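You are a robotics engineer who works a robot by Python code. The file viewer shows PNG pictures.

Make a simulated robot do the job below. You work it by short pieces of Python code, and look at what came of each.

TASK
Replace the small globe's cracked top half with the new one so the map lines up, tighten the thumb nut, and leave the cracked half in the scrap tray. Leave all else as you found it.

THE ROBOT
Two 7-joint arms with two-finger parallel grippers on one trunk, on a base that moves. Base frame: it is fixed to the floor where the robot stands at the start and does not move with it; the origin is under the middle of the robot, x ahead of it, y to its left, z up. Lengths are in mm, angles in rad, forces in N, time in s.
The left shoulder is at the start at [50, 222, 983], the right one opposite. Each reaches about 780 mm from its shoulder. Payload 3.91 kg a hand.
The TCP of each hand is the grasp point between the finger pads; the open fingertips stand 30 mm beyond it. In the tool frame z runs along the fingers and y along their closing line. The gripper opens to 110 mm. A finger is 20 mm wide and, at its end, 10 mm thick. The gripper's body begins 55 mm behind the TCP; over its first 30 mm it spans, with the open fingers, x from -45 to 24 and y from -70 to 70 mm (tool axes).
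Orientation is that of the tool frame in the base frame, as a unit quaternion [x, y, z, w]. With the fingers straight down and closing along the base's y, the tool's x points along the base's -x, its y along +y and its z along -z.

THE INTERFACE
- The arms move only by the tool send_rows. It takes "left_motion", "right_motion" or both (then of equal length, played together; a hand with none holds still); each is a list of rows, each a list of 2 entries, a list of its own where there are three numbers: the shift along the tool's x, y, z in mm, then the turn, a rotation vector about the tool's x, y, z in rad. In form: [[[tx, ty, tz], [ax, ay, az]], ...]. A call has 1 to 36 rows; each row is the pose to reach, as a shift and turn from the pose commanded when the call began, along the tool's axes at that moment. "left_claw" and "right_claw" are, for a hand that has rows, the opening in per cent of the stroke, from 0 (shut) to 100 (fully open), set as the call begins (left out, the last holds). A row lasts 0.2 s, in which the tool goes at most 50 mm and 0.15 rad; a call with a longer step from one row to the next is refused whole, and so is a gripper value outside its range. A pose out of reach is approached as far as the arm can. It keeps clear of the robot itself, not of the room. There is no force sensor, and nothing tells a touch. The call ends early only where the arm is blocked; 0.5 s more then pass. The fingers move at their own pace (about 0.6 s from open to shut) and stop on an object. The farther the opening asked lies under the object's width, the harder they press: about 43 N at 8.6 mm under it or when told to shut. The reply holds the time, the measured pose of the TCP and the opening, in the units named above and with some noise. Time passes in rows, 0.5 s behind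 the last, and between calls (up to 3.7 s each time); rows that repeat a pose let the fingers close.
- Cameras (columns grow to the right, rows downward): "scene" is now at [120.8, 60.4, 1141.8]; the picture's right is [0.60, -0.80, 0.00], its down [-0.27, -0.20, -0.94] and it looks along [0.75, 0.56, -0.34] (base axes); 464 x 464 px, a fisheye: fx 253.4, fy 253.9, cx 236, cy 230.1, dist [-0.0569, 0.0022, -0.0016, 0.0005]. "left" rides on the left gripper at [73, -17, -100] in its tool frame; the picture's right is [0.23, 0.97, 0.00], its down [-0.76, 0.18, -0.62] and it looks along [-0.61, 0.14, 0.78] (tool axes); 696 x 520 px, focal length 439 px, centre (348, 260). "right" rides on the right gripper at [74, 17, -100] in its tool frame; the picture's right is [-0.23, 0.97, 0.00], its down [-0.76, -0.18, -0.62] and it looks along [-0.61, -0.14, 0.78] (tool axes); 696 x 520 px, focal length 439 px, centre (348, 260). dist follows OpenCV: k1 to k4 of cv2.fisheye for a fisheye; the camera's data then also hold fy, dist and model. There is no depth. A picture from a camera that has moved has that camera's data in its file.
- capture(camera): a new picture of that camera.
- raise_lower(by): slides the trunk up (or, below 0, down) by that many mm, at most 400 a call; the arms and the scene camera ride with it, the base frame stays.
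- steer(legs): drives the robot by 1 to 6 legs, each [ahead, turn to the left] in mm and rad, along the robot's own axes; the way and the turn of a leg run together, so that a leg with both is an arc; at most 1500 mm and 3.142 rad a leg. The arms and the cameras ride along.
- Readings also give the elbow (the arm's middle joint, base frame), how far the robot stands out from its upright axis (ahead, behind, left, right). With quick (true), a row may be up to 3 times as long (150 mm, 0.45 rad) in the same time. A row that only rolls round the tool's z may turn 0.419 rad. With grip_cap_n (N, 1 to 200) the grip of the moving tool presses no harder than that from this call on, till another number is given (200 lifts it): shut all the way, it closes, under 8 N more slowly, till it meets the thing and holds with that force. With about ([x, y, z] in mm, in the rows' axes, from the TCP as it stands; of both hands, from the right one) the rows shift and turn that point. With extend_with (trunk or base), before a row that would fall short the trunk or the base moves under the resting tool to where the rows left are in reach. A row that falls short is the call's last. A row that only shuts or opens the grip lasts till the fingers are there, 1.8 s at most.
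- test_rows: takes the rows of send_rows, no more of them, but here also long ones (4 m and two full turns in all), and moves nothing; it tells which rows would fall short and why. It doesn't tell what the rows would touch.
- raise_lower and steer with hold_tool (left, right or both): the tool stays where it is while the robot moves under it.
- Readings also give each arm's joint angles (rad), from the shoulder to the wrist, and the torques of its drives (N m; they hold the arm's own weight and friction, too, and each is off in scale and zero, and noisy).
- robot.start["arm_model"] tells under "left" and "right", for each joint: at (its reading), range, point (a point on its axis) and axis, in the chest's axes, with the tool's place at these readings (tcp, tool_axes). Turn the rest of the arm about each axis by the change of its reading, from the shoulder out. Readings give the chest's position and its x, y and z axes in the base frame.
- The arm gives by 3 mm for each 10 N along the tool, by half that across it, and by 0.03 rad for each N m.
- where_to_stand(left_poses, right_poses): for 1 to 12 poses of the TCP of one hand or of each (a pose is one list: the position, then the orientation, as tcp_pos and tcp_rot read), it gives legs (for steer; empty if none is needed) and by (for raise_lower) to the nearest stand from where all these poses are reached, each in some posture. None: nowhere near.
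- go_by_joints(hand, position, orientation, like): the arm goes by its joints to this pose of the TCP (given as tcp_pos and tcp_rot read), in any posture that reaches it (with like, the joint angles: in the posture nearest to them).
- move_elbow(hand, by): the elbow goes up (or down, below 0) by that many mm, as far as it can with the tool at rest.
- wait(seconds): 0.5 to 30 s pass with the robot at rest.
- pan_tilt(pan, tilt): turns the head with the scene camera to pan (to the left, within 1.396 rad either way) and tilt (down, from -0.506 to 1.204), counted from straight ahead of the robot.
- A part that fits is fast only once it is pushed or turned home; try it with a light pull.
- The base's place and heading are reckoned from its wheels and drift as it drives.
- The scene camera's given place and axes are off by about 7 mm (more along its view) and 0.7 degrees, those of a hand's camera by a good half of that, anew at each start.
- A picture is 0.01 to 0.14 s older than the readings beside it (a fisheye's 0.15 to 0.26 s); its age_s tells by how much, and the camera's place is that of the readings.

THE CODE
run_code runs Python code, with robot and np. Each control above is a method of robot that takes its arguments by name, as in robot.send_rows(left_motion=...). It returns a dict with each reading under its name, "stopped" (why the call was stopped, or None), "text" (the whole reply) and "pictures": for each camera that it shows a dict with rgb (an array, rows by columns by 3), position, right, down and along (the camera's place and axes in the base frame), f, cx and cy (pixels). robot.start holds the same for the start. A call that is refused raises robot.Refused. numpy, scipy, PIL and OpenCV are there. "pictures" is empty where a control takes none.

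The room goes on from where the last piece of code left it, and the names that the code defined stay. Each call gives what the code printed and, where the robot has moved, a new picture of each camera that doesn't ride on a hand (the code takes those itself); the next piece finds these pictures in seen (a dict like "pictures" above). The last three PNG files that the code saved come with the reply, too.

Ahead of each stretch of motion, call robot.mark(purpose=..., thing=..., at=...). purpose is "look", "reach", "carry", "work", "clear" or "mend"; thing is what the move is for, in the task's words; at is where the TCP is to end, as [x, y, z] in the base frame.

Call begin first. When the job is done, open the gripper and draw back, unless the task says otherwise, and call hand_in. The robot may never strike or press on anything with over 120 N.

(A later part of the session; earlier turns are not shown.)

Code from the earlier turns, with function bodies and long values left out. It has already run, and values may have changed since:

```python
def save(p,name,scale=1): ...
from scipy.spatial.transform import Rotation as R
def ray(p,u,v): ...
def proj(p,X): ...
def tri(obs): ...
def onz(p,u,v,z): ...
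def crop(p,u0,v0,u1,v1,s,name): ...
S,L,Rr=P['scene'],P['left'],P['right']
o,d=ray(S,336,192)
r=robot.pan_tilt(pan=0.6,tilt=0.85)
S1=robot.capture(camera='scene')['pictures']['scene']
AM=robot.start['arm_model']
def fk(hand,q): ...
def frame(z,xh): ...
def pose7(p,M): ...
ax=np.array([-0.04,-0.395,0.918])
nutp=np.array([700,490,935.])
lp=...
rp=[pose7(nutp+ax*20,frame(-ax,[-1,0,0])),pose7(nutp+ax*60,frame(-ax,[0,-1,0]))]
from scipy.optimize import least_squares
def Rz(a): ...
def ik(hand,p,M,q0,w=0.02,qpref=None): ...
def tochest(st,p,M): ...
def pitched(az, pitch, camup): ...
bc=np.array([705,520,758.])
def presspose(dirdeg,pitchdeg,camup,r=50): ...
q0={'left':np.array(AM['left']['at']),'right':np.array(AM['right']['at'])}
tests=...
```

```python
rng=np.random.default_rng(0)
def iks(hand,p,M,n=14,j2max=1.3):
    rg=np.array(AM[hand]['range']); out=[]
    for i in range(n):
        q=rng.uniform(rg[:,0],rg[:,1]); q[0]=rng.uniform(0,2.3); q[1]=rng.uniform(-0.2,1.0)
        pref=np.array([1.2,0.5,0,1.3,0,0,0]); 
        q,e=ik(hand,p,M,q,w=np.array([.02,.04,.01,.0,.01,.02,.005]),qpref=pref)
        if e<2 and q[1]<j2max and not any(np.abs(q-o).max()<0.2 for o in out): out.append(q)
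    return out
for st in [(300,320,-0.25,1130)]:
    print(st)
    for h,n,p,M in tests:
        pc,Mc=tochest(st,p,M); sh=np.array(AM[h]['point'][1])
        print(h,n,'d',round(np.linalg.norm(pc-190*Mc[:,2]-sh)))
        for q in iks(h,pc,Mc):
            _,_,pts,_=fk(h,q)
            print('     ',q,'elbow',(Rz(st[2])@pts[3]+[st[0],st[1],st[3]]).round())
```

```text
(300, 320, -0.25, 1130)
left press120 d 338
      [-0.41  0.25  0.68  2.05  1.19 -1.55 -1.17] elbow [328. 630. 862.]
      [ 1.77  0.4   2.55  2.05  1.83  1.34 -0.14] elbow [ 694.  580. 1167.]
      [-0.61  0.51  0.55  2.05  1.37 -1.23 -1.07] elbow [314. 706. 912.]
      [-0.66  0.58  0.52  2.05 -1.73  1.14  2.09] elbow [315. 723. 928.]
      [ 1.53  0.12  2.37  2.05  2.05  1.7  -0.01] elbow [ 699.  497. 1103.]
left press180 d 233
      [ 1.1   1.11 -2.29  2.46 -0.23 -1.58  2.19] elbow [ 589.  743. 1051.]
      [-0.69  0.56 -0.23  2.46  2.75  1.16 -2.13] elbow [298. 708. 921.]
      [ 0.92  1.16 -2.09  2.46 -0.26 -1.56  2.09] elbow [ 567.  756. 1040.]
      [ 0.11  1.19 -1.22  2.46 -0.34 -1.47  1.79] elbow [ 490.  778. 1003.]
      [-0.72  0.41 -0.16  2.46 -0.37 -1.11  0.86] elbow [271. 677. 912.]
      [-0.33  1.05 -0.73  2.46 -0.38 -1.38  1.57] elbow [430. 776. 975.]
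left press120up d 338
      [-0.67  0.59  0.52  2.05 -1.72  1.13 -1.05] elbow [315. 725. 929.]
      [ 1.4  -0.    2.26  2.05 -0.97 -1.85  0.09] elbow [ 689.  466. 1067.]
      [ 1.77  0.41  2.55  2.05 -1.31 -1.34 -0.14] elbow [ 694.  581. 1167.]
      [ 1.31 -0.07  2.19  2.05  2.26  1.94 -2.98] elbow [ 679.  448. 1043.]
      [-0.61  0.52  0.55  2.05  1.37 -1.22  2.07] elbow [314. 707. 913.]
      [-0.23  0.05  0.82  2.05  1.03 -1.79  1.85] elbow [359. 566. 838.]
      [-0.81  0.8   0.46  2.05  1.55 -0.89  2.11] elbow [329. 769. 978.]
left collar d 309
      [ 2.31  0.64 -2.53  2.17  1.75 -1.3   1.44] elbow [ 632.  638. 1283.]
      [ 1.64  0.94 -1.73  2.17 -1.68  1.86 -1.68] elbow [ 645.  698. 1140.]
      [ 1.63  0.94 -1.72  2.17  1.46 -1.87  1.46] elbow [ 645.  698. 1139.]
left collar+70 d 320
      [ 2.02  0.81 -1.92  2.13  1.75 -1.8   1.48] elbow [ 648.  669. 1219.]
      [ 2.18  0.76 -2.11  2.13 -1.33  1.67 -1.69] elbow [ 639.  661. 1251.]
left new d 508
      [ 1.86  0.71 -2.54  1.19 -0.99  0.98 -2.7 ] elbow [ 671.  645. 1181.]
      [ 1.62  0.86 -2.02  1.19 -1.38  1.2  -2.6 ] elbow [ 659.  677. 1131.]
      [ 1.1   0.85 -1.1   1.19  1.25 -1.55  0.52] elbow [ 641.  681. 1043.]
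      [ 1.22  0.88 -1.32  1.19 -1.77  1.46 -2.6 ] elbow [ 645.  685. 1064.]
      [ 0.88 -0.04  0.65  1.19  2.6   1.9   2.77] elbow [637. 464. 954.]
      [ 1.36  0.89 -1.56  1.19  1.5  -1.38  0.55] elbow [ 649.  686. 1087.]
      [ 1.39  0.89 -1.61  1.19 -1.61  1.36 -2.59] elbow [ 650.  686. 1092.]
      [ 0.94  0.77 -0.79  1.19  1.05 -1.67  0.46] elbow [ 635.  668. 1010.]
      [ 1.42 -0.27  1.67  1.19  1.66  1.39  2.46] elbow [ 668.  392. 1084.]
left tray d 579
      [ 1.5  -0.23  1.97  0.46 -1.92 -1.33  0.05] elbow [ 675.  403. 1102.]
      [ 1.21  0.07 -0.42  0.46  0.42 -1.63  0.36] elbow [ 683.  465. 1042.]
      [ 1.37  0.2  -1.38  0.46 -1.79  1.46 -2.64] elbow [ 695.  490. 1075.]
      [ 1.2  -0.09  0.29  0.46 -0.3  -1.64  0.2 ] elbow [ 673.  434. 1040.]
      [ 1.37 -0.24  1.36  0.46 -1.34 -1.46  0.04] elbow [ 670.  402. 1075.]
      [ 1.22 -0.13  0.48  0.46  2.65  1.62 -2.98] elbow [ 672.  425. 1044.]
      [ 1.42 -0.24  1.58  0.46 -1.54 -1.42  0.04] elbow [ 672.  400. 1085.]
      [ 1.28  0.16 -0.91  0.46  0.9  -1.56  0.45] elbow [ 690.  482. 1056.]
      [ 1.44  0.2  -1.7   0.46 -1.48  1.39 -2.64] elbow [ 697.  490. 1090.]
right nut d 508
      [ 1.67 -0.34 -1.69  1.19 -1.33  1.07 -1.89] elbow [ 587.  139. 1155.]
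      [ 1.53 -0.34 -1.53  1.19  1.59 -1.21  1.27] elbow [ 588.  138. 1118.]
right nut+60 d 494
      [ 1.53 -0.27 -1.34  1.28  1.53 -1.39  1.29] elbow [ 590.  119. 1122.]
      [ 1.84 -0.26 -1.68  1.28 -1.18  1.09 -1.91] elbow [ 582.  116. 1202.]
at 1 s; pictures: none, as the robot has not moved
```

```python
def rv(a,t): return R.from_rotvec(np.array(a)*t).as_matrix()
def unit(v): v=np.array(v,float); return v/np.linalg.norm(v)
def sp1(w,u,v):
    up=u-w*(w@u);vp=v-w*(w@v);return np.arctan2(w@np.cross(up,vp),up@vp)
def dec3(w1,w2,w3,Q):
    v=Q@w3;u=w3;c=w1@w2
    al=(c*(w2@u)-w1@v)/(c*c-1);be=(c*(w1@v)-w2@u)/(c*c-1);cr=np.cross(w1,w2)
    g2=(1-al*al-be*be-2*al*be*c)/(cr@cr);g=np.sqrt(max(g2,0));out=[]
    for s in (1,-1):
        z=al*w1+be*w2+s*g*cr;t2=sp1(w2,u,z);t1=sp1(w1,z,v)
        Q3=(rv(w1,t1)@rv(w2,t2)).T@Q;x=unit(np.cross(w3,w2));out.append((t1,t2,sp1(w3,x,Q3@x)))
    return out
def wrapr(q,rg):
    mid=rg.mean(1);return (q-mid+np.pi)%(2*np.pi)-np.pi+mid
def aik(hand,p,M,psis=np.radians(np.arange(-180,180,15))):
    m=AM[hand];W=[unit(a) for a in m['axis']];Pn=np.array(m['point']);at=np.array(m['at']);rg=np.array(m['range'])
    sh=Pn[1];w0=Pn[5];M0=np.array(m['tool_axes']).T;wr=p-190*M[:,2];d=np.linalg.norm(wr-sh)
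    qs=np.linspace(0.2,2.6,49);ds=np.linalg.norm(R.from_rotvec(np.outer(qs-at[3],W[3])).apply(w0-Pn[3])+Pn[3]-sh,axis=1)
    if d>ds[0] or d<ds[-1]: return []
    q4=np.interp(-d,-ds,qs);R4=rv(W[3],q4-at[3]);w1=unit(R4@(w0-Pn[3])+Pn[3]-sh);n=unit(wr-sh)
    e=Pn[3]-sh;F0=frame(w1,e);out=[]
    for ps in psis:
        F1=rv(n,ps)@frame(n,[0,0,1]);Q=F1@F0.T;el=sh+Q@e
        for a in dec3(W[0],W[1],W[2],Q):
            for b in dec3(W[4],W[5],W[6],(Q@R4).T@M@M0.T):
                q=wrapr(at+np.r_[a,q4-at[3],b],rg);mg=np.minimum(q-rg[:,0],rg[:,1]-q)
                if mg[:6].min()>0: out.append((round(np.degrees(ps)),q,mg[:6].min(),el))
    return out
tests=[('left','press150',*presspose(150,48,False)),('left','press185',*presspose(185,48,False)),
 ('left','collar',nutp,frame(-ax,[-1,0,0])),('left','collar+80',nutp+80*ax,frame(-ax,[-1,0,0])),('left','new',[900,555,840],frame([0,0,-1],[-1,0,0])),('left','tray',[955,370,850],frame([0.3,-0.05,-1],[-1,0,0])),
 ('right','nut',nutp+20*ax,frame(-ax,[-1,0,0])),('right','nut+60',nutp+80*ax,frame(-ax,[-1,0,0]))]
for st in [(300,250,0,1130),(290,280,-0.1,1130),(280,300,-0.15,1170),(300,270,-0.05,1180)]:
    print(st)
    for h,n,p,M in tests:
        pc,Mc=tochest(st,p,M);s=[o for o in aik(h,pc,Mc) if o[1][1]<1.45 and (Rz(st[2])@o[3])[1]+st[1]<770]
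        print('  ',n,'d',round(np.linalg.norm(pc-190*Mc[:,2]-np.array(AM[h]['point'][1]))),{o[0]:round(float(o[2]),1) for o in sorted(s,key=lambda o:(o[0],o[2]))})
```

```text
(300, 250, 0, 1130)
   press150 d 310 {-180: 0.3, -165: 0.3, -150: 0.3, -135: 0.3, -120: 0.3, -105: 0.3, -90: 0.3, -75: 0.3, 60: 0.1, 75: 0.1, 165: 0.1}
   press185 d 259 {-180: 0.1, -165: 0.1, -150: 0.1, -135: 0.1, -120: 0.1, -105: 0.1, -90: 0.1, -75: 0.1, -60: 0.1, 165: 0.1}
   collar d 348 {-90: 0.1, -75: 0.3, -60: 0.3, -45: 0.1}
   collar+80 d 355 {-75: 0.2, -60: 0.4, -45: 0.2}
   new d 565 {-180: 0.3, -165: 0.3, -150: 0.3, -135: 0.4, -120: 0.4, -105: 0.5, -90: 0.6, -75: 0.6, -60: 0.4, -45: 0.2, 45: 0.2, 60: 0.3, 75: 0.2, 90: 0.2, 105: 0.2, 120: 0.3, 135: 0.3, 150: 0.3, 165: 0.3}
   tray d 567 {-180: 0.3, -165: 0.3, -150: 0.4, -135: 0.5, -120: 0.5, -105: 0.6, -90: 0.6, -75: 0.5, -60: 0.4, -45: 0.2, 45: 0.0, 135: 0.0, 150: 0.1, 165: 0.2}
   nut d 510 {45: 0.0, 60: 0.1, 75: 0.1, 90: 0.1, 105: 0.1, 120: 0.1, 135: 0.0}
   nut+60 d 494 {30: 0.1, 45: 0.1, 60: 0.2, 75: 0.2, 90: 0.2, 105: 0.2, 120: 0.1, 135: 0.1}
(290, 280, -0.1, 1130)
   press150 d 293 {-180: 0.2, -165: 0.3, -150: 0.3, -135: 0.3, -120: 0.3, -105: 0.3, -90: 0.3, 60: 0.1, 75: 0.1, 165: 0.1}
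   press185 d 250 {-180: 0.1, -165: 0.1, -150: 0.1, -135: 0.1, -120: 0.1, -105: 0.1, -90: 0.1, -75: 0.1, -60: 0.1, 165: 0.1}
   collar d 341 {-90: 0.1, -75: 0.3, -60: 0.3, -45: 0.0}
   collar+80 d 350 {-75: 0.2, -60: 0.4, -45: 0.1}
   new d 550 {-180: 0.2, -165: 0.2, -150: 0.2, -135: 0.3, -120: 0.4, -105: 0.5, -90: 0.6, -75: 0.7, -60: 0.4, -45: 0.1, 45: 0.2, 60: 0.3, 75: 0.2, 90: 0.2, 105: 0.2, 120: 0.2, 135: 0.3, 150: 0.2, 165: 0.2}
   tray d 560 {-180: 0.3, -165: 0.4, -150: 0.5, -135: 0.6, -120: 0.6, -105: 0.6, -90: 0.7, -75: 0.6, -60: 0.4, -45: 0.2, 45: 0.0, 135: 0.0, 150: 0.1, 165: 0.2}
   nut d 514 {60: 0.1, 75: 0.1, 90: 0.1, 105: 0.1, 120: 0.1}
   nut+60 d 499 {30: 0.0, 45: 0.1, 60: 0.2, 75: 0.2, 90: 0.2, 105: 0.2, 120: 0.1, 135: 0.0}
(280, 300, -0.15, 1170)
   press150 d 316 {-180: 0.2, -165: 0.4, -150: 0.4, -135: 0.4, -120: 0.4, -105: 0.4, 60: 0.0, 75: 0.1, 165: 0.0}
   press185 d 283 {-180: 0.2, -165: 0.2, -150: 0.2, -135: 0.2, -120: 0.2, -105: 0.2, -90: 0.2, -75: 0.2, -60: 0.1, 165: 0.1}
   collar d 349 {-90: 0.1, -75: 0.4, -60: 0.3, -45: 0.0}
   collar+80 d 351 {-90: 0.0, -75: 0.2, -60: 0.4, -45: 0.1}
   new d 557 {-180: 0.3, -165: 0.3, -150: 0.3, -135: 0.4, -120: 0.5, -105: 0.6, -90: 0.7, -75: 0.7, -60: 0.5, -45: 0.2, 45: 0.2, 60: 0.3, 75: 0.3, 90: 0.2, 105: 0.2, 120: 0.3, 135: 0.3, 150: 0.3, 165: 0.3}
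   tray d 571 {-180: 0.3, -165: 0.4, -150: 0.5, -135: 0.5, -120: 0.6, -105: 0.6, -90: 0.6, -75: 0.6, -60: 0.4, -45: 0.2, 45: 0.1, 60: 0.1, 75: 0.0, 90: 0.0, 105: 0.0, 120: 0.1, 135: 0.1, 150: 0.2, 165: 0.2}
   nut d 519 {60: 0.0, 75: 0.1, 90: 0.1, 105: 0.1, 120: 0.1, 135: 0.0}
   nut+60 d 501 {45: 0.1, 60: 0.1, 75: 0.2, 90: 0.2, 105: 0.2, 120: 0.1, 135: 0.1}
(300, 270, -0.05, 1180)
   press150 d 332 {-180: 0.2, -165: 0.4, -150: 0.4, -135: 0.4, -120: 0.4, -105: 0.4, -90: 0.4, 60: 0.0, 75: 0.1, 165: 0.0}
   press185 d 293 {-180: 0.3, -165: 0.3, -150: 0.3, -135: 0.3, -120: 0.3, -105: 0.3, -90: 0.3, -75: 0.3, -60: 0.2, 165: 0.1}
   collar d 347 {-90: 0.2, -75: 0.4, -60: 0.3, -45: 0.0}
   collar+80 d 345 {-90: 0.0, -75: 0.3, -60: 0.4, -45: 0.1}
   new d 563 {-180: 0.3, -165: 0.4, -150: 0.4, -135: 0.4, -120: 0.5, -105: 0.6, -90: 0.7, -75: 0.7, -60: 0.5, -45: 0.2, 45: 0.2, 60: 0.3, 75: 0.2, 90: 0.2, 105: 0.2, 120: 0.3, 135: 0.3, 150: 0.4, 165: 0.4}
   tray d 570 {-180: 0.3, -165: 0.3, -150: 0.4, -135: 0.5, -120: 0.5, -105: 0.6, -90: 0.6, -75: 0.5, -60: 0.4, -45: 0.2, 45: 0.0, 120: 0.0, 135: 0.1, 150: 0.1, 165: 0.2}
   nut d 508 {60: 0.1, 75: 0.1, 90: 0.1, 105: 0.1, 120: 0.1, 135: 0.1}
   nut+60 d 487 {30: 0.0, 45: 0.1, 60: 0.2, 75: 0.2, 90: 0.2, 105: 0.2, 120: 0.2, 135: 0.1, 150: 0.0}
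at 1 s; pictures: none, as the robot has not moved
```

```python
st=(312,275,0.0,1165)
ready=(np.array([600,575,1060.]),pitched(np.radians(-20),np.radians(78),False))
for h,n,p,M in [('left','ready',*ready),('left','press165',*presspose(165,48,False)),('left','press165up',*presspose(165,48,True))]+tests:
    pc,Mc=tochest(st,p,M);print(n)
    for o in aik(h,pc,Mc):
        if o[1][1]<1.5 and ((h=='left' and o[0] in(-120,-90,-60) and o[1][5]<0) or (h=='right' and o[0] in (60,90) and o[1][5]>0)):
            print('    ',o[0],o[1],round(o[2],2),(Rz(st[2])@o[3]+[st[0],st[1],st[3]]).round())
```

```text
ready
     -120 [ 0.4   1.23  0.12  2.45  1.66 -1.98  0.59] 0.02 [ 418.  778. 1083.]
press165
     -120 [-0.58  0.71 -0.07  2.24  0.34 -0.79  0.28] 0.28 [254. 690. 965.]
     -90 [-0.37  1.16 -0.5   2.24  0.03 -0.7   0.99] 0.28 [ 332.  766. 1038.]
     -60 [ 1.1   1.31 -2.15  2.24 -0.3  -0.76  1.7 ] 0.28 [ 440.  780. 1112.]
press165up
     -120 [-0.58  0.71 -0.07  2.24  0.34 -0.79 -2.86] 0.28 [254. 690. 965.]
     -90 [-0.37  1.16 -0.5   2.24  0.03 -0.7  -2.16] 0.28 [ 332.  766. 1038.]
     -60 [ 1.1   1.31 -2.15  2.24 -0.3  -0.76 -1.44] 0.28 [ 440.  780. 1112.]
press150
     -120 [-0.56  0.67  0.1   2.14  0.85 -0.82 -0.36] 0.38 [254. 683. 958.]
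     -90 [-0.53  1.12 -0.19  2.14  0.64 -0.49  0.2 ] 0.38 [ 311.  763. 1040.]
     -60 [ 0.87  1.43 -1.83  2.14 -0.16 -0.37  1.34] 0.38 [ 405.  789. 1121.]
press185
     -120 [-0.28  0.88 -0.6   2.29 -0.19 -1.12  1.17] 0.23 [322. 719. 970.]
     -90 [ 0.48  1.13 -1.49  2.29 -0.19 -1.21  1.68] 0.23 [ 431.  758. 1038.]
     -60 [ 1.33  0.93 -2.47  2.29 -0.14 -1.3   2.18] 0.09 [ 542.  728. 1105.]
collar
     -90 [ 1.45  0.75 -1.62  2.02  1.27 -1.87  1.26] 0.14 [ 592.  684. 1136.]
     -60 [ 1.97  0.59 -2.24  2.02  1.55 -1.42  1.33] 0.32 [ 603.  649. 1253.]
collar+80
     -90 [ 1.61  0.65 -1.55  2.01  1.48 -1.99  1.33] 0.02 [ 611.  661. 1174.]
     -60 [ 2.11  0.53 -2.13  2.01  1.75 -1.54  1.31] 0.44 [ 595.  633. 1292.]
new
     -120 [ 1.11  0.42 -0.97  0.77  1.   -1.53  0.23] 0.47 [ 616.  604. 1052.]
     -90 [ 1.31  0.48 -1.54  0.77  1.48 -1.35  0.3 ] 0.66 [ 626.  618. 1096.]
     -60 [ 1.52  0.43 -2.12  0.77  1.97 -1.15  0.26] 0.44 [ 638.  607. 1141.]
tray
     -120 [ 1.18  0.08 -1.11  0.66  0.9  -1.23  0.53] 0.48 [ 641.  503. 1060.]
     -90 [ 1.34  0.11 -1.62  0.66  1.36 -1.08  0.61] 0.51 [ 652.  511. 1097.]
     -60 [ 1.5   0.06 -2.13  0.66  1.87 -0.91  0.6 ] 0.43 [ 659.  499. 1134.]
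nut
     60 [ 1.82 -0.24 -1.98  1.33 -1.18  0.78 -1.69] 0.16 [ 640.  141. 1228.]
     90 [ 1.51 -0.17 -1.63  1.33 -1.63  1.1  -1.63] 0.24 [ 652.  122. 1146.]
nut+60
     60 [ 1.94 -0.13 -1.91  1.45 -1.13  0.85 -1.69] 0.27 [ 637.  111. 1263.]
     90 [ 1.6  -0.08 -1.54  1.45 -1.57  1.19 -1.6 ] 0.32 [ 657.   97. 1174.]
at 1 s; pictures: none, as the robot has not moved
```

```python
st=(312,255,0.03,1130)
def show(h,n,p,M,st,ps=(-150,-120,-90,-60)):
    pc,Mc=tochest(st,p,M);print(n,'d',round(np.linalg.norm(pc-190*Mc[:,2]-np.array(AM[h]['point'][1]))))
    for o in aik(h,pc,Mc):
        if o[1][1]<1.57 and ((h=='left' and o[0] in ps and o[1][5]<0) or (h=='right' and o[0] in (60,90) and o[1][5]>0)):
            print('    ',o[0],o[1],round(o[2],2),(Rz(st[2])@o[3]+[st[0],st[1],st[3]]).round())
for h,n,p,M in [('left','ready',np.array([680,640,1040.]),frame([0,-0.1,-1],[-1,-0.4,0])),('left','p90',*presspose(90,45,False)),('left','p90up',*presspose(90,45,True)),('left','p105up',*presspose(105,45,True))]+tests[2:]:
    show(h,n,p,M,st)
```

```text
ready d 384
     -90 [ 2.33  1.34 -2.11  1.85  1.87 -1.68  0.84] 0.33 [ 416.  766. 1181.]
p90 d 477
     -150 [ 0.25  0.54  0.18  1.38  1.27 -1.89 -1.65] 0.12 [432. 637. 889.]
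     -120 [ 0.26  0.87 -0.25  1.38  1.68 -1.55 -1.62] 0.46 [418. 704. 945.]
     -90 [ 0.6   1.14 -0.95  1.38  2.1  -1.23 -1.72] 0.76 [ 436.  745. 1022.]
     -60 [ 1.42  1.16 -2.11  1.38  2.62 -0.99 -1.99] 0.24 [ 480.  748. 1099.]
p90up d 477
     -150 [ 0.25  0.54  0.18  1.38  1.27 -1.89  1.49] 0.12 [432. 637. 889.]
     -120 [ 0.26  0.87 -0.25  1.38  1.68 -1.55  1.52] 0.46 [418. 704. 945.]
     -90 [ 0.6   1.14 -0.95  1.38  2.1  -1.23  1.42] 0.76 [ 436.  745. 1022.]
     -60 [ 1.42  1.16 -2.11  1.38  2.62 -0.99  1.15] 0.24 [ 480.  748. 1099.]
p105up d 436
     -150 [ 0.05  0.5   0.32  1.61  1.27 -1.75  1.71] 0.25 [382. 627. 873.]
     -120 [-0.02  0.86 -0.01  1.61  1.63 -1.38  1.75] 0.63 [364. 705. 936.]
     -90 [ 0.18  1.22 -0.57  1.61  2.03 -1.01  1.65] 0.83 [ 384.  755. 1022.]
     -60 [ 1.45  1.31 -2.17  1.61  2.62 -0.73  1.31] 0.25 [ 438.  764. 1108.]
collar d 344
     -90 [ 1.52  0.77 -1.59  2.03  1.34 -1.91  1.19] 0.1 [ 576.  679. 1119.]
     -60 [ 2.06  0.62 -2.23  2.03  1.61 -1.46  1.23] 0.33 [ 577.  646. 1238.]
collar+80 d 351
     -60 [ 2.19  0.56 -2.11  2.    1.81 -1.59  1.21] 0.42 [ 569.  629. 1274.]
new d 559
     -150 [ 1.05  0.28 -0.44  0.76  0.52 -1.72  0.05] 0.28 [ 613.  560. 1003.]
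     -120 [ 1.18  0.42 -0.97  0.76  1.02 -1.59  0.19] 0.42 [ 614.  593. 1035.]
     -90 [ 1.38  0.48 -1.55  0.76  1.5  -1.4   0.25] 0.6 [ 620.  606. 1079.]
     -60 [ 1.58  0.43 -2.13  0.76  2.   -1.21  0.21] 0.44 [ 630.  595. 1123.]
tray d 563
     -150 [ 1.1  -0.01 -0.59  0.71  0.46 -1.42  0.37] 0.39 [ 628.  471. 1009.]
     -120 [ 1.23  0.1  -1.09  0.71  0.92 -1.3   0.51] 0.51 [ 639.  500. 1039.]
     -90 [ 1.4   0.14 -1.61  0.71  1.39 -1.13  0.59] 0.54 [ 648.  510. 1080.]
     -60 [ 1.58  0.09 -2.12  0.71  1.89 -0.95  0.58] 0.44 [ 653.  498. 1121.]
nut d 493
     60 [ 1.88 -0.25 -1.93  1.28 -1.13  0.85 -1.7 ] 0.15 [ 638.  135. 1208.]
     90 [ 1.57 -0.2  -1.57  1.28 -1.59  1.16 -1.62] 0.2 [ 654.  121. 1129.]
nut+60 d 477
     60 [ 1.99 -0.15 -1.86  1.38 -1.08  0.92 -1.7 ] 0.25 [ 636.  106. 1242.]
     90 [ 1.66 -0.12 -1.49  1.38 -1.53  1.25 -1.6 ] 0.29 [ 659.   97. 1157.]
at 1 s; pictures: none, as the robot has not moved
```

```python
ready=(np.array([655,605,1030.]),frame([0.08,-0.08,-1],[-1,0.3,0]))
show('left','ready',*ready,st,ps=(-105,-90,-75,-60))
pc,Mc=tochest(st,*ready)
sol=[o for o in aik('left',pc,Mc) if o[0]==-75 and o[1][1]<1.57 and o[1][5]<0][0]
robot.mark(purpose="reach",thing="small globe",at=[655,605,1030])
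r=robot.raise_lower(by=147); print(r['stopped'],r['chest position'])
pw=pc+np.array(r['chest position'])
r=robot.go_by_joints(hand='left',position=[float(x) for x in pw],orientation=pose7(pw,Mc)[3:],like=[float(x) for x in sol[1]])
print(r['text'])
```

```text
ready d 330
     -105 [ 1.18  1.39 -0.82  2.08  1.71 -1.81  0.38] 0.19 [ 416.  770. 1116.]
     -90 [ 2.51  1.39 -2.27  2.08  1.83 -1.59  0.33] 0.3 [ 397.  770. 1177.]
Traceback (most recent call last):
  File "code11", line 5, in <module>
    sol=[o for o in aik('left',pc,Mc) if o[0]==-75 and o[1][1]<1.57 and o[1][5]<0][0]
        ~~~~~~~~~~~~~~~~~~~~~~~~~~~~~~~~~~~~~~~~~~~~~~~~~~~~~~~~~~~~~~~~~~~~~~~~~~^^^
IndexError: list index out of range
at 1 s; pictures: none, as the robot has not moved
```

```python
ready=(np.array([675,560,1040.]),frame([0,0,-1],[-1,0.1,0]))
show('left','ready',*ready,st,ps=(-105,-90,-75,-60))
pc,Mc=tochest(st,*ready)
sol=[o for o in aik('left',pc,Mc) if o[0]==-90 and o[1][1]<1.4 and o[1][5]<0][0]
robot.mark(purpose="reach",thing="small globe",at=[675,560,1040])
r=robot.raise_lower(by=147); print(r['stopped'],r['chest position'])
pw=pc+np.array(r['chest position'])
r=robot.go_by_joints(hand='left',position=[float(x) for x in pw],orientation=pose7(pw,Mc)[3:],like=[float(x) for x in sol[1]])
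print(r['text'])
```

```text
ready d 345
     -105 [ 1.45  1.16 -1.07  2.02  1.7  -1.94  0.75] 0.07 [ 483.  748. 1124.]
     -90 [ 2.02  1.19 -1.74  2.02  1.83 -1.72  0.71] 0.29 [ 464.  751. 1182.]
     -75 [ 2.49  1.09 -2.32  2.02  1.96 -1.51  0.63] 0.24 [ 449.  739. 1241.]
None [-0.2, 0.4, 1127.2]
time_s: 7.6
left_tcp_pos: [372.7, 293.7, 1037.1]
left_tcp_rot: [0.065, 0.998, 0.002, -0.001]
left_finger_gap: 109.9
left_joint angles: [1.925, 1.197, -1.642, 2.026, 1.799, -1.747, 0.716]
left_joint torques: [7.21, -2.07, 5.53, -1.03, 0.04, 0.06, 0.01]
left_elbow: [166.6, 492.0, 1174.1]
right_tcp_pos: [399.2, 61.3, 1270.4]
right_tcp_rot: [0.0, 1.0, 0.0, 0.0]
right_finger_gap: 110.1
right_joint angles: [2.307, -0.152, -1.527, 0.78, -0.965, 2.007, -2.054]
right_joint torques: [11.39, 4.1, 2.44, -3.29, 0.03, -0.18, -0.01]
right_elbow: [264.3, -157.1, 1322.6]
trunk travel left (down, up): [-372.0, 110.0]
robot x, y, heading: [1.5, 0.9, 0.005]
stands out: [445.0, 293.0, 555.0, 293.0]
chest position: [-0.1, 1.3, 1131.2]
chest axes: [[1.0, 0.0, -0.0002], [0.0, 1.0, 0.0001], [0.0002, -0.0001, 1.0]]
head pan, tilt: [0.6, 0.848]
at 8 s; pictures: scene
```

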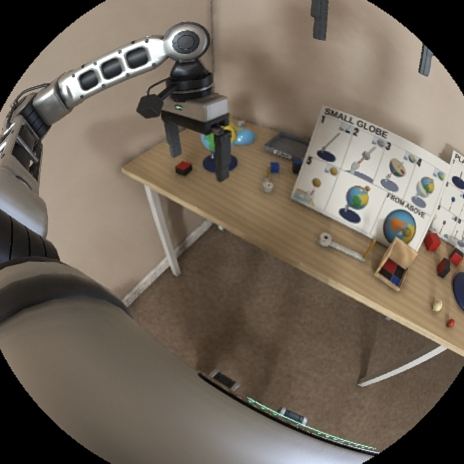

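```python
def cap(c): return robot.capture(camera=c)['pictures'][c]
S2,L2,R2=cap('scene'),cap('left'),cap('right')
save(S2,'s.png',3);save(L2,'l.png',2);save(R2,'r.png',2)
```

```text
at 8 s; pictures: s.png, l.png, r.png
```

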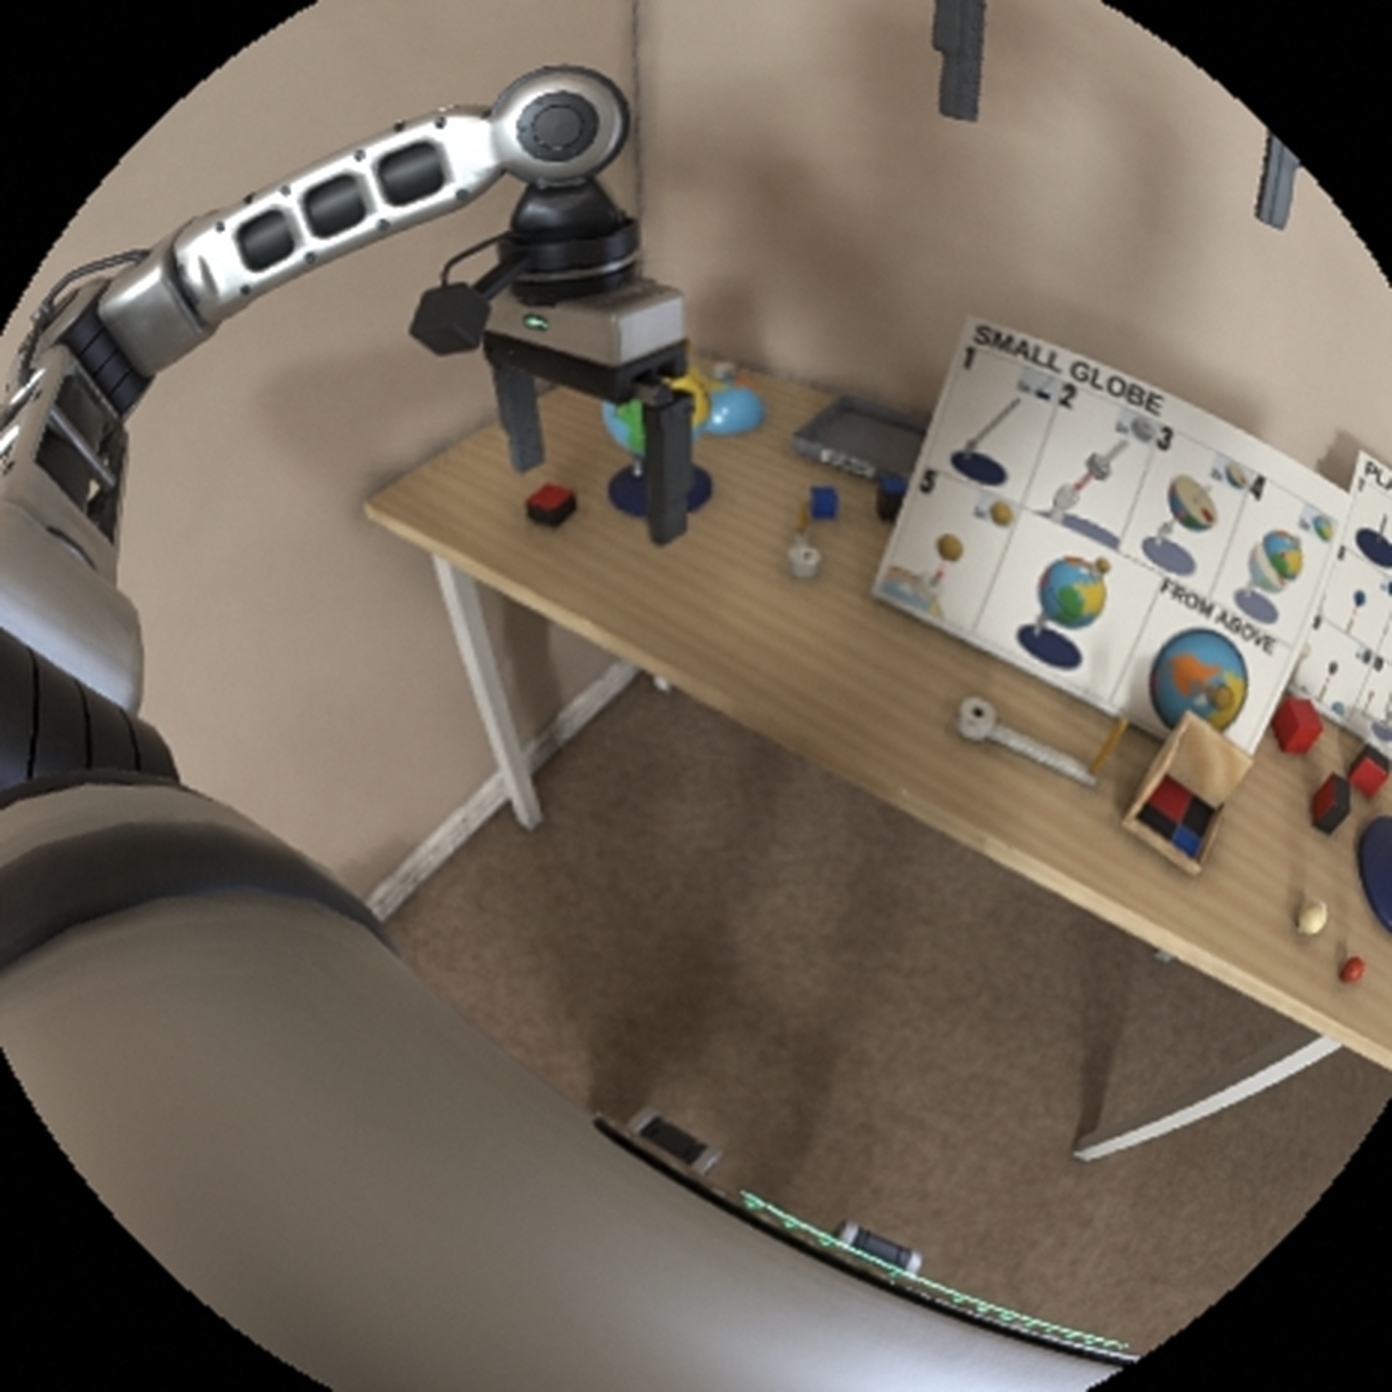

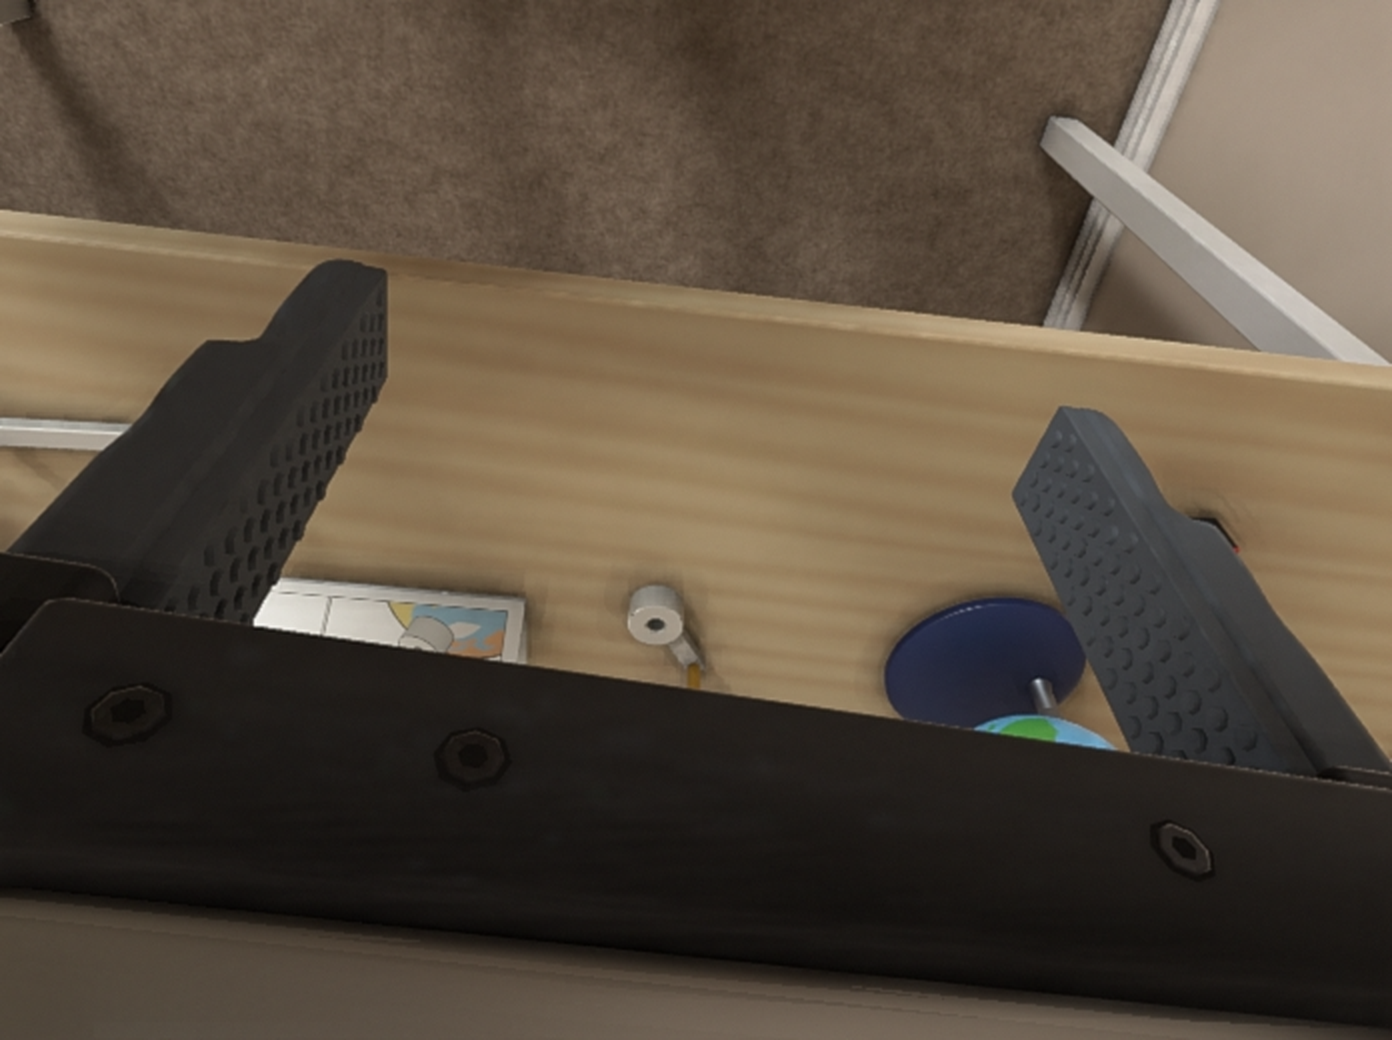

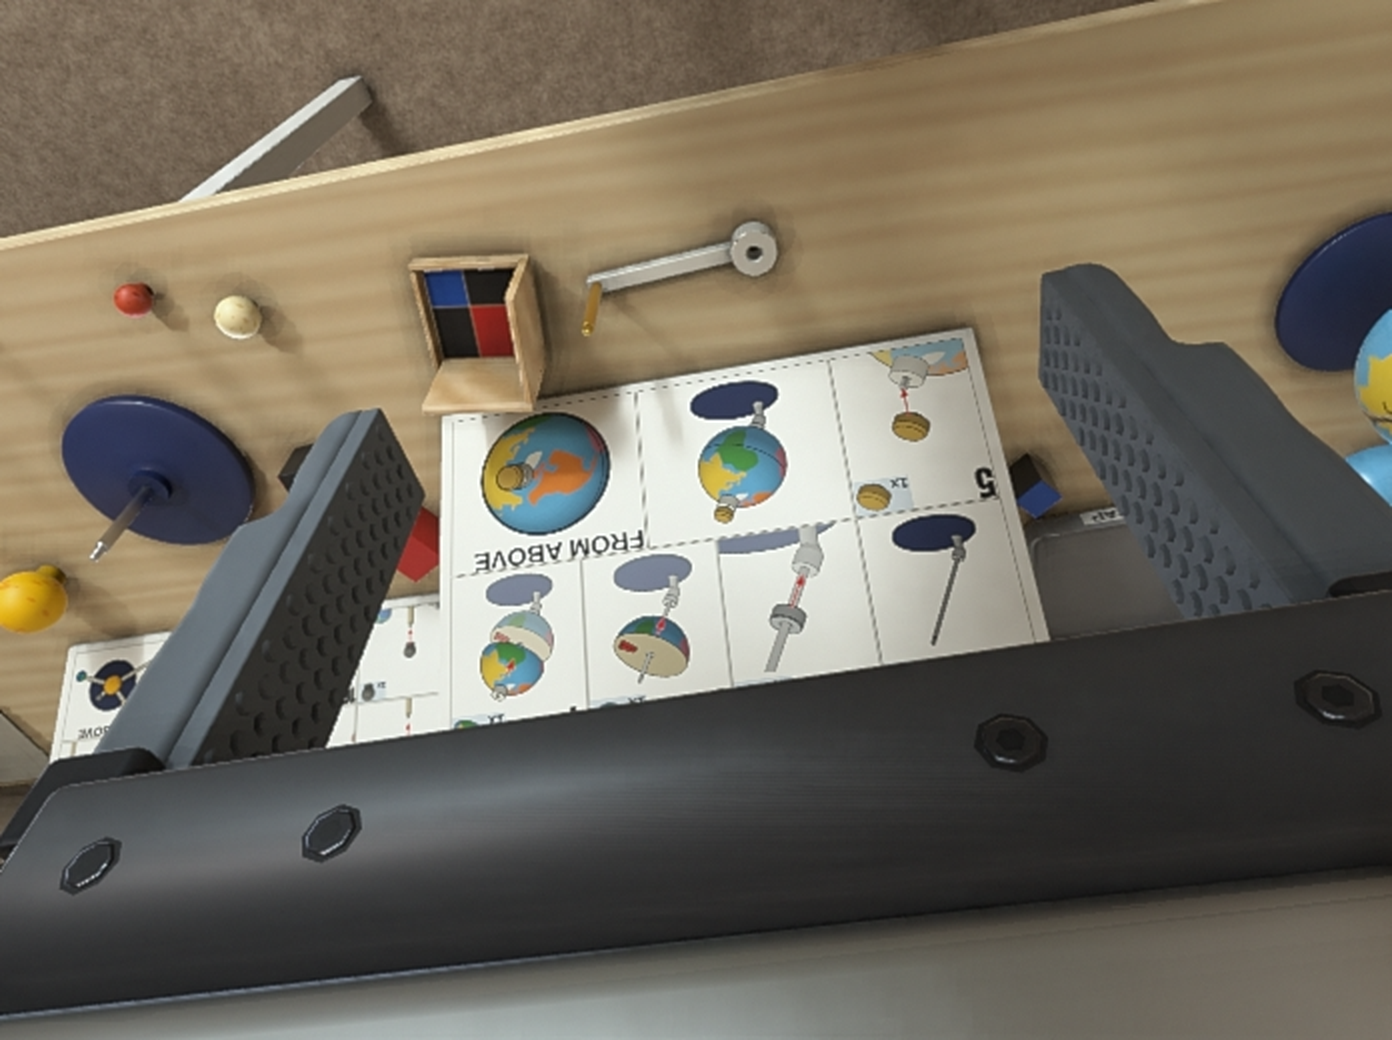

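```python
print('skirting foot L2',[onz(L2,u/2,v/2,0).round() for u,v in [(1172,3),(1113,145),(1043,325)]])
print('skirting foot S2',[onz(S2,u/3,v/3,0).round() for u,v in [(385,920),(500,808),(640,675)]])
print('corner',tri([(S2,367/3,505/3),(L,1003/1.5,424/1.5),(S1,338/3,408/3)]))
print('sheet corner',tri([(L2,526/2,597/2),(R2,971/2,328/2),(S2,874/3,594/3)]))
print('hub2',tri([(L2,655/2,624/2),(L,387/1.5,479/1.5),(S2,804/3,556/3)]))
print('edge',[onz(L2,u/2,v/2,750).round() for u,v in [(10,236),(700,310),(1380,388)]])
crop(R2,220,260,500,370,5,'c1.png')
def simdrive(legs,x=1.5,y=0.9,h=0.005):
    mx=0
    for a,t in legs:
        for i in range(50):
            x+=a/50*np.cos(h+t/100);y+=a/50*np.sin(h+t/100);h+=t/50
            mx=max(mx,y+166*np.sin(h)+492*np.cos(h)+65,y+375*np.sin(h)+294*np.cos(h)+85)
    return round(x),round(y),round(h,3),round(mx)
for legs in ([[40,0.85],[200,0],[190,-0.83]],[[40,0.9],[150,0],[240,-0.88]],[[30,0.8],[280,0],[100,-0.78]]): print(legs,simdrive(legs))
```

```text
skirting foot L2 [array([403., 842.,   0.]), array([557., 836.,   0.]), array([801., 834.,   0.])]
skirting foot S2 [array([193., 843.,   0.]), array([522., 831.,   0.]), array([963., 817.,   0.])]
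corner (array([500.28, 867.7 , 726.98]), [3.2, 2.6, 1.9])
sheet corner (array([672.52, 221.85, 747.54]), [3.4, 8.5, 8.0])
hub2 (array([656.37, 302.03, 777.53]), [4.3, 3.1, 7.3])
edge [array([473.,  -3., 750.]), array([478., 309., 750.]), array([486., 656., 750.])]
[[40, 0.85], [200, 0], [190, -0.83]] (335, 247, 0.025, 823)
[[40, 0.9], [150, 0], [240, -0.88]] (337, 240, 0.025, 815)
[[30, 0.8], [280, 0], [100, -0.78]] (312, 254, 0.025, 832)
at 8 s; pictures: c1.png
```

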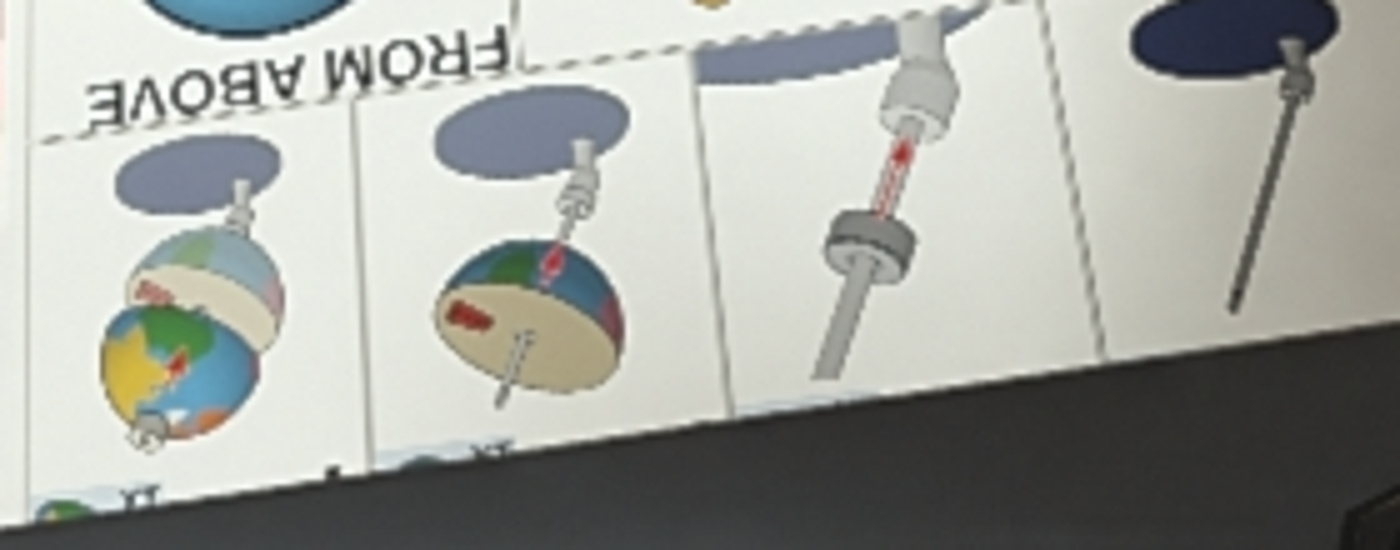

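```python
legs=[[20,0.95],[144,0],[248,-0.93]]
print(simdrive(legs))
robot.mark(purpose="reach",thing="small globe",at=[678,545,1040])
r=robot.steer(legs=legs); print(r['text'])
S3,L3,R3=cap('scene'),cap('left'),cap('right')
save(S3,'s.png',3);save(L3,'l.png',2);save(R3,'r.png',2)
```

```text
(313, 240, 0.025, 815)
time_s: 14.0
left_tcp_pos: [690.5, 528.2, 1037.2]
left_tcp_rot: [0.063, 0.998, 0.001, -0.001]
left_finger_gap: 109.9
left_joint angles: [1.92, 1.199, -1.639, 2.026, 1.799, -1.747, 0.714]
left_joint torques: [7.95, -2.2, 5.37, -0.85, 0.06, 0.09, -0.02]
left_elbow: [488.1, 725.6, 1173.7]
right_tcp_pos: [717.1, 296.3, 1269.5]
right_tcp_rot: [-0.001, 1.0, 0.0, 0.0]
right_finger_gap: 110.1
right_joint angles: [2.307, -0.154, -1.525, 0.775, -0.967, 2.011, -2.056]
right_joint torques: [11.72, 4.18, 2.33, -3.27, 0.02, -0.13, 0.01]
right_elbow: [584.6, 78.3, 1325.3]
trunk travel left (down, up): [-373.0, 110.0]
robot x, y, heading: [320.3, 231.7, 0.0]
stands out: [445.0, 293.0, 556.0, 293.0]
chest position: [319.2, 233.3, 1130.7]
chest axes: [[1.0, 0.003, -0.0002], [-0.003, 1.0, 0.0001], [0.0002, -0.0001, 1.0]]
head pan, tilt: [0.6, 0.848]
at 14 s; pictures: scene, s.png, l.png, r.png
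```

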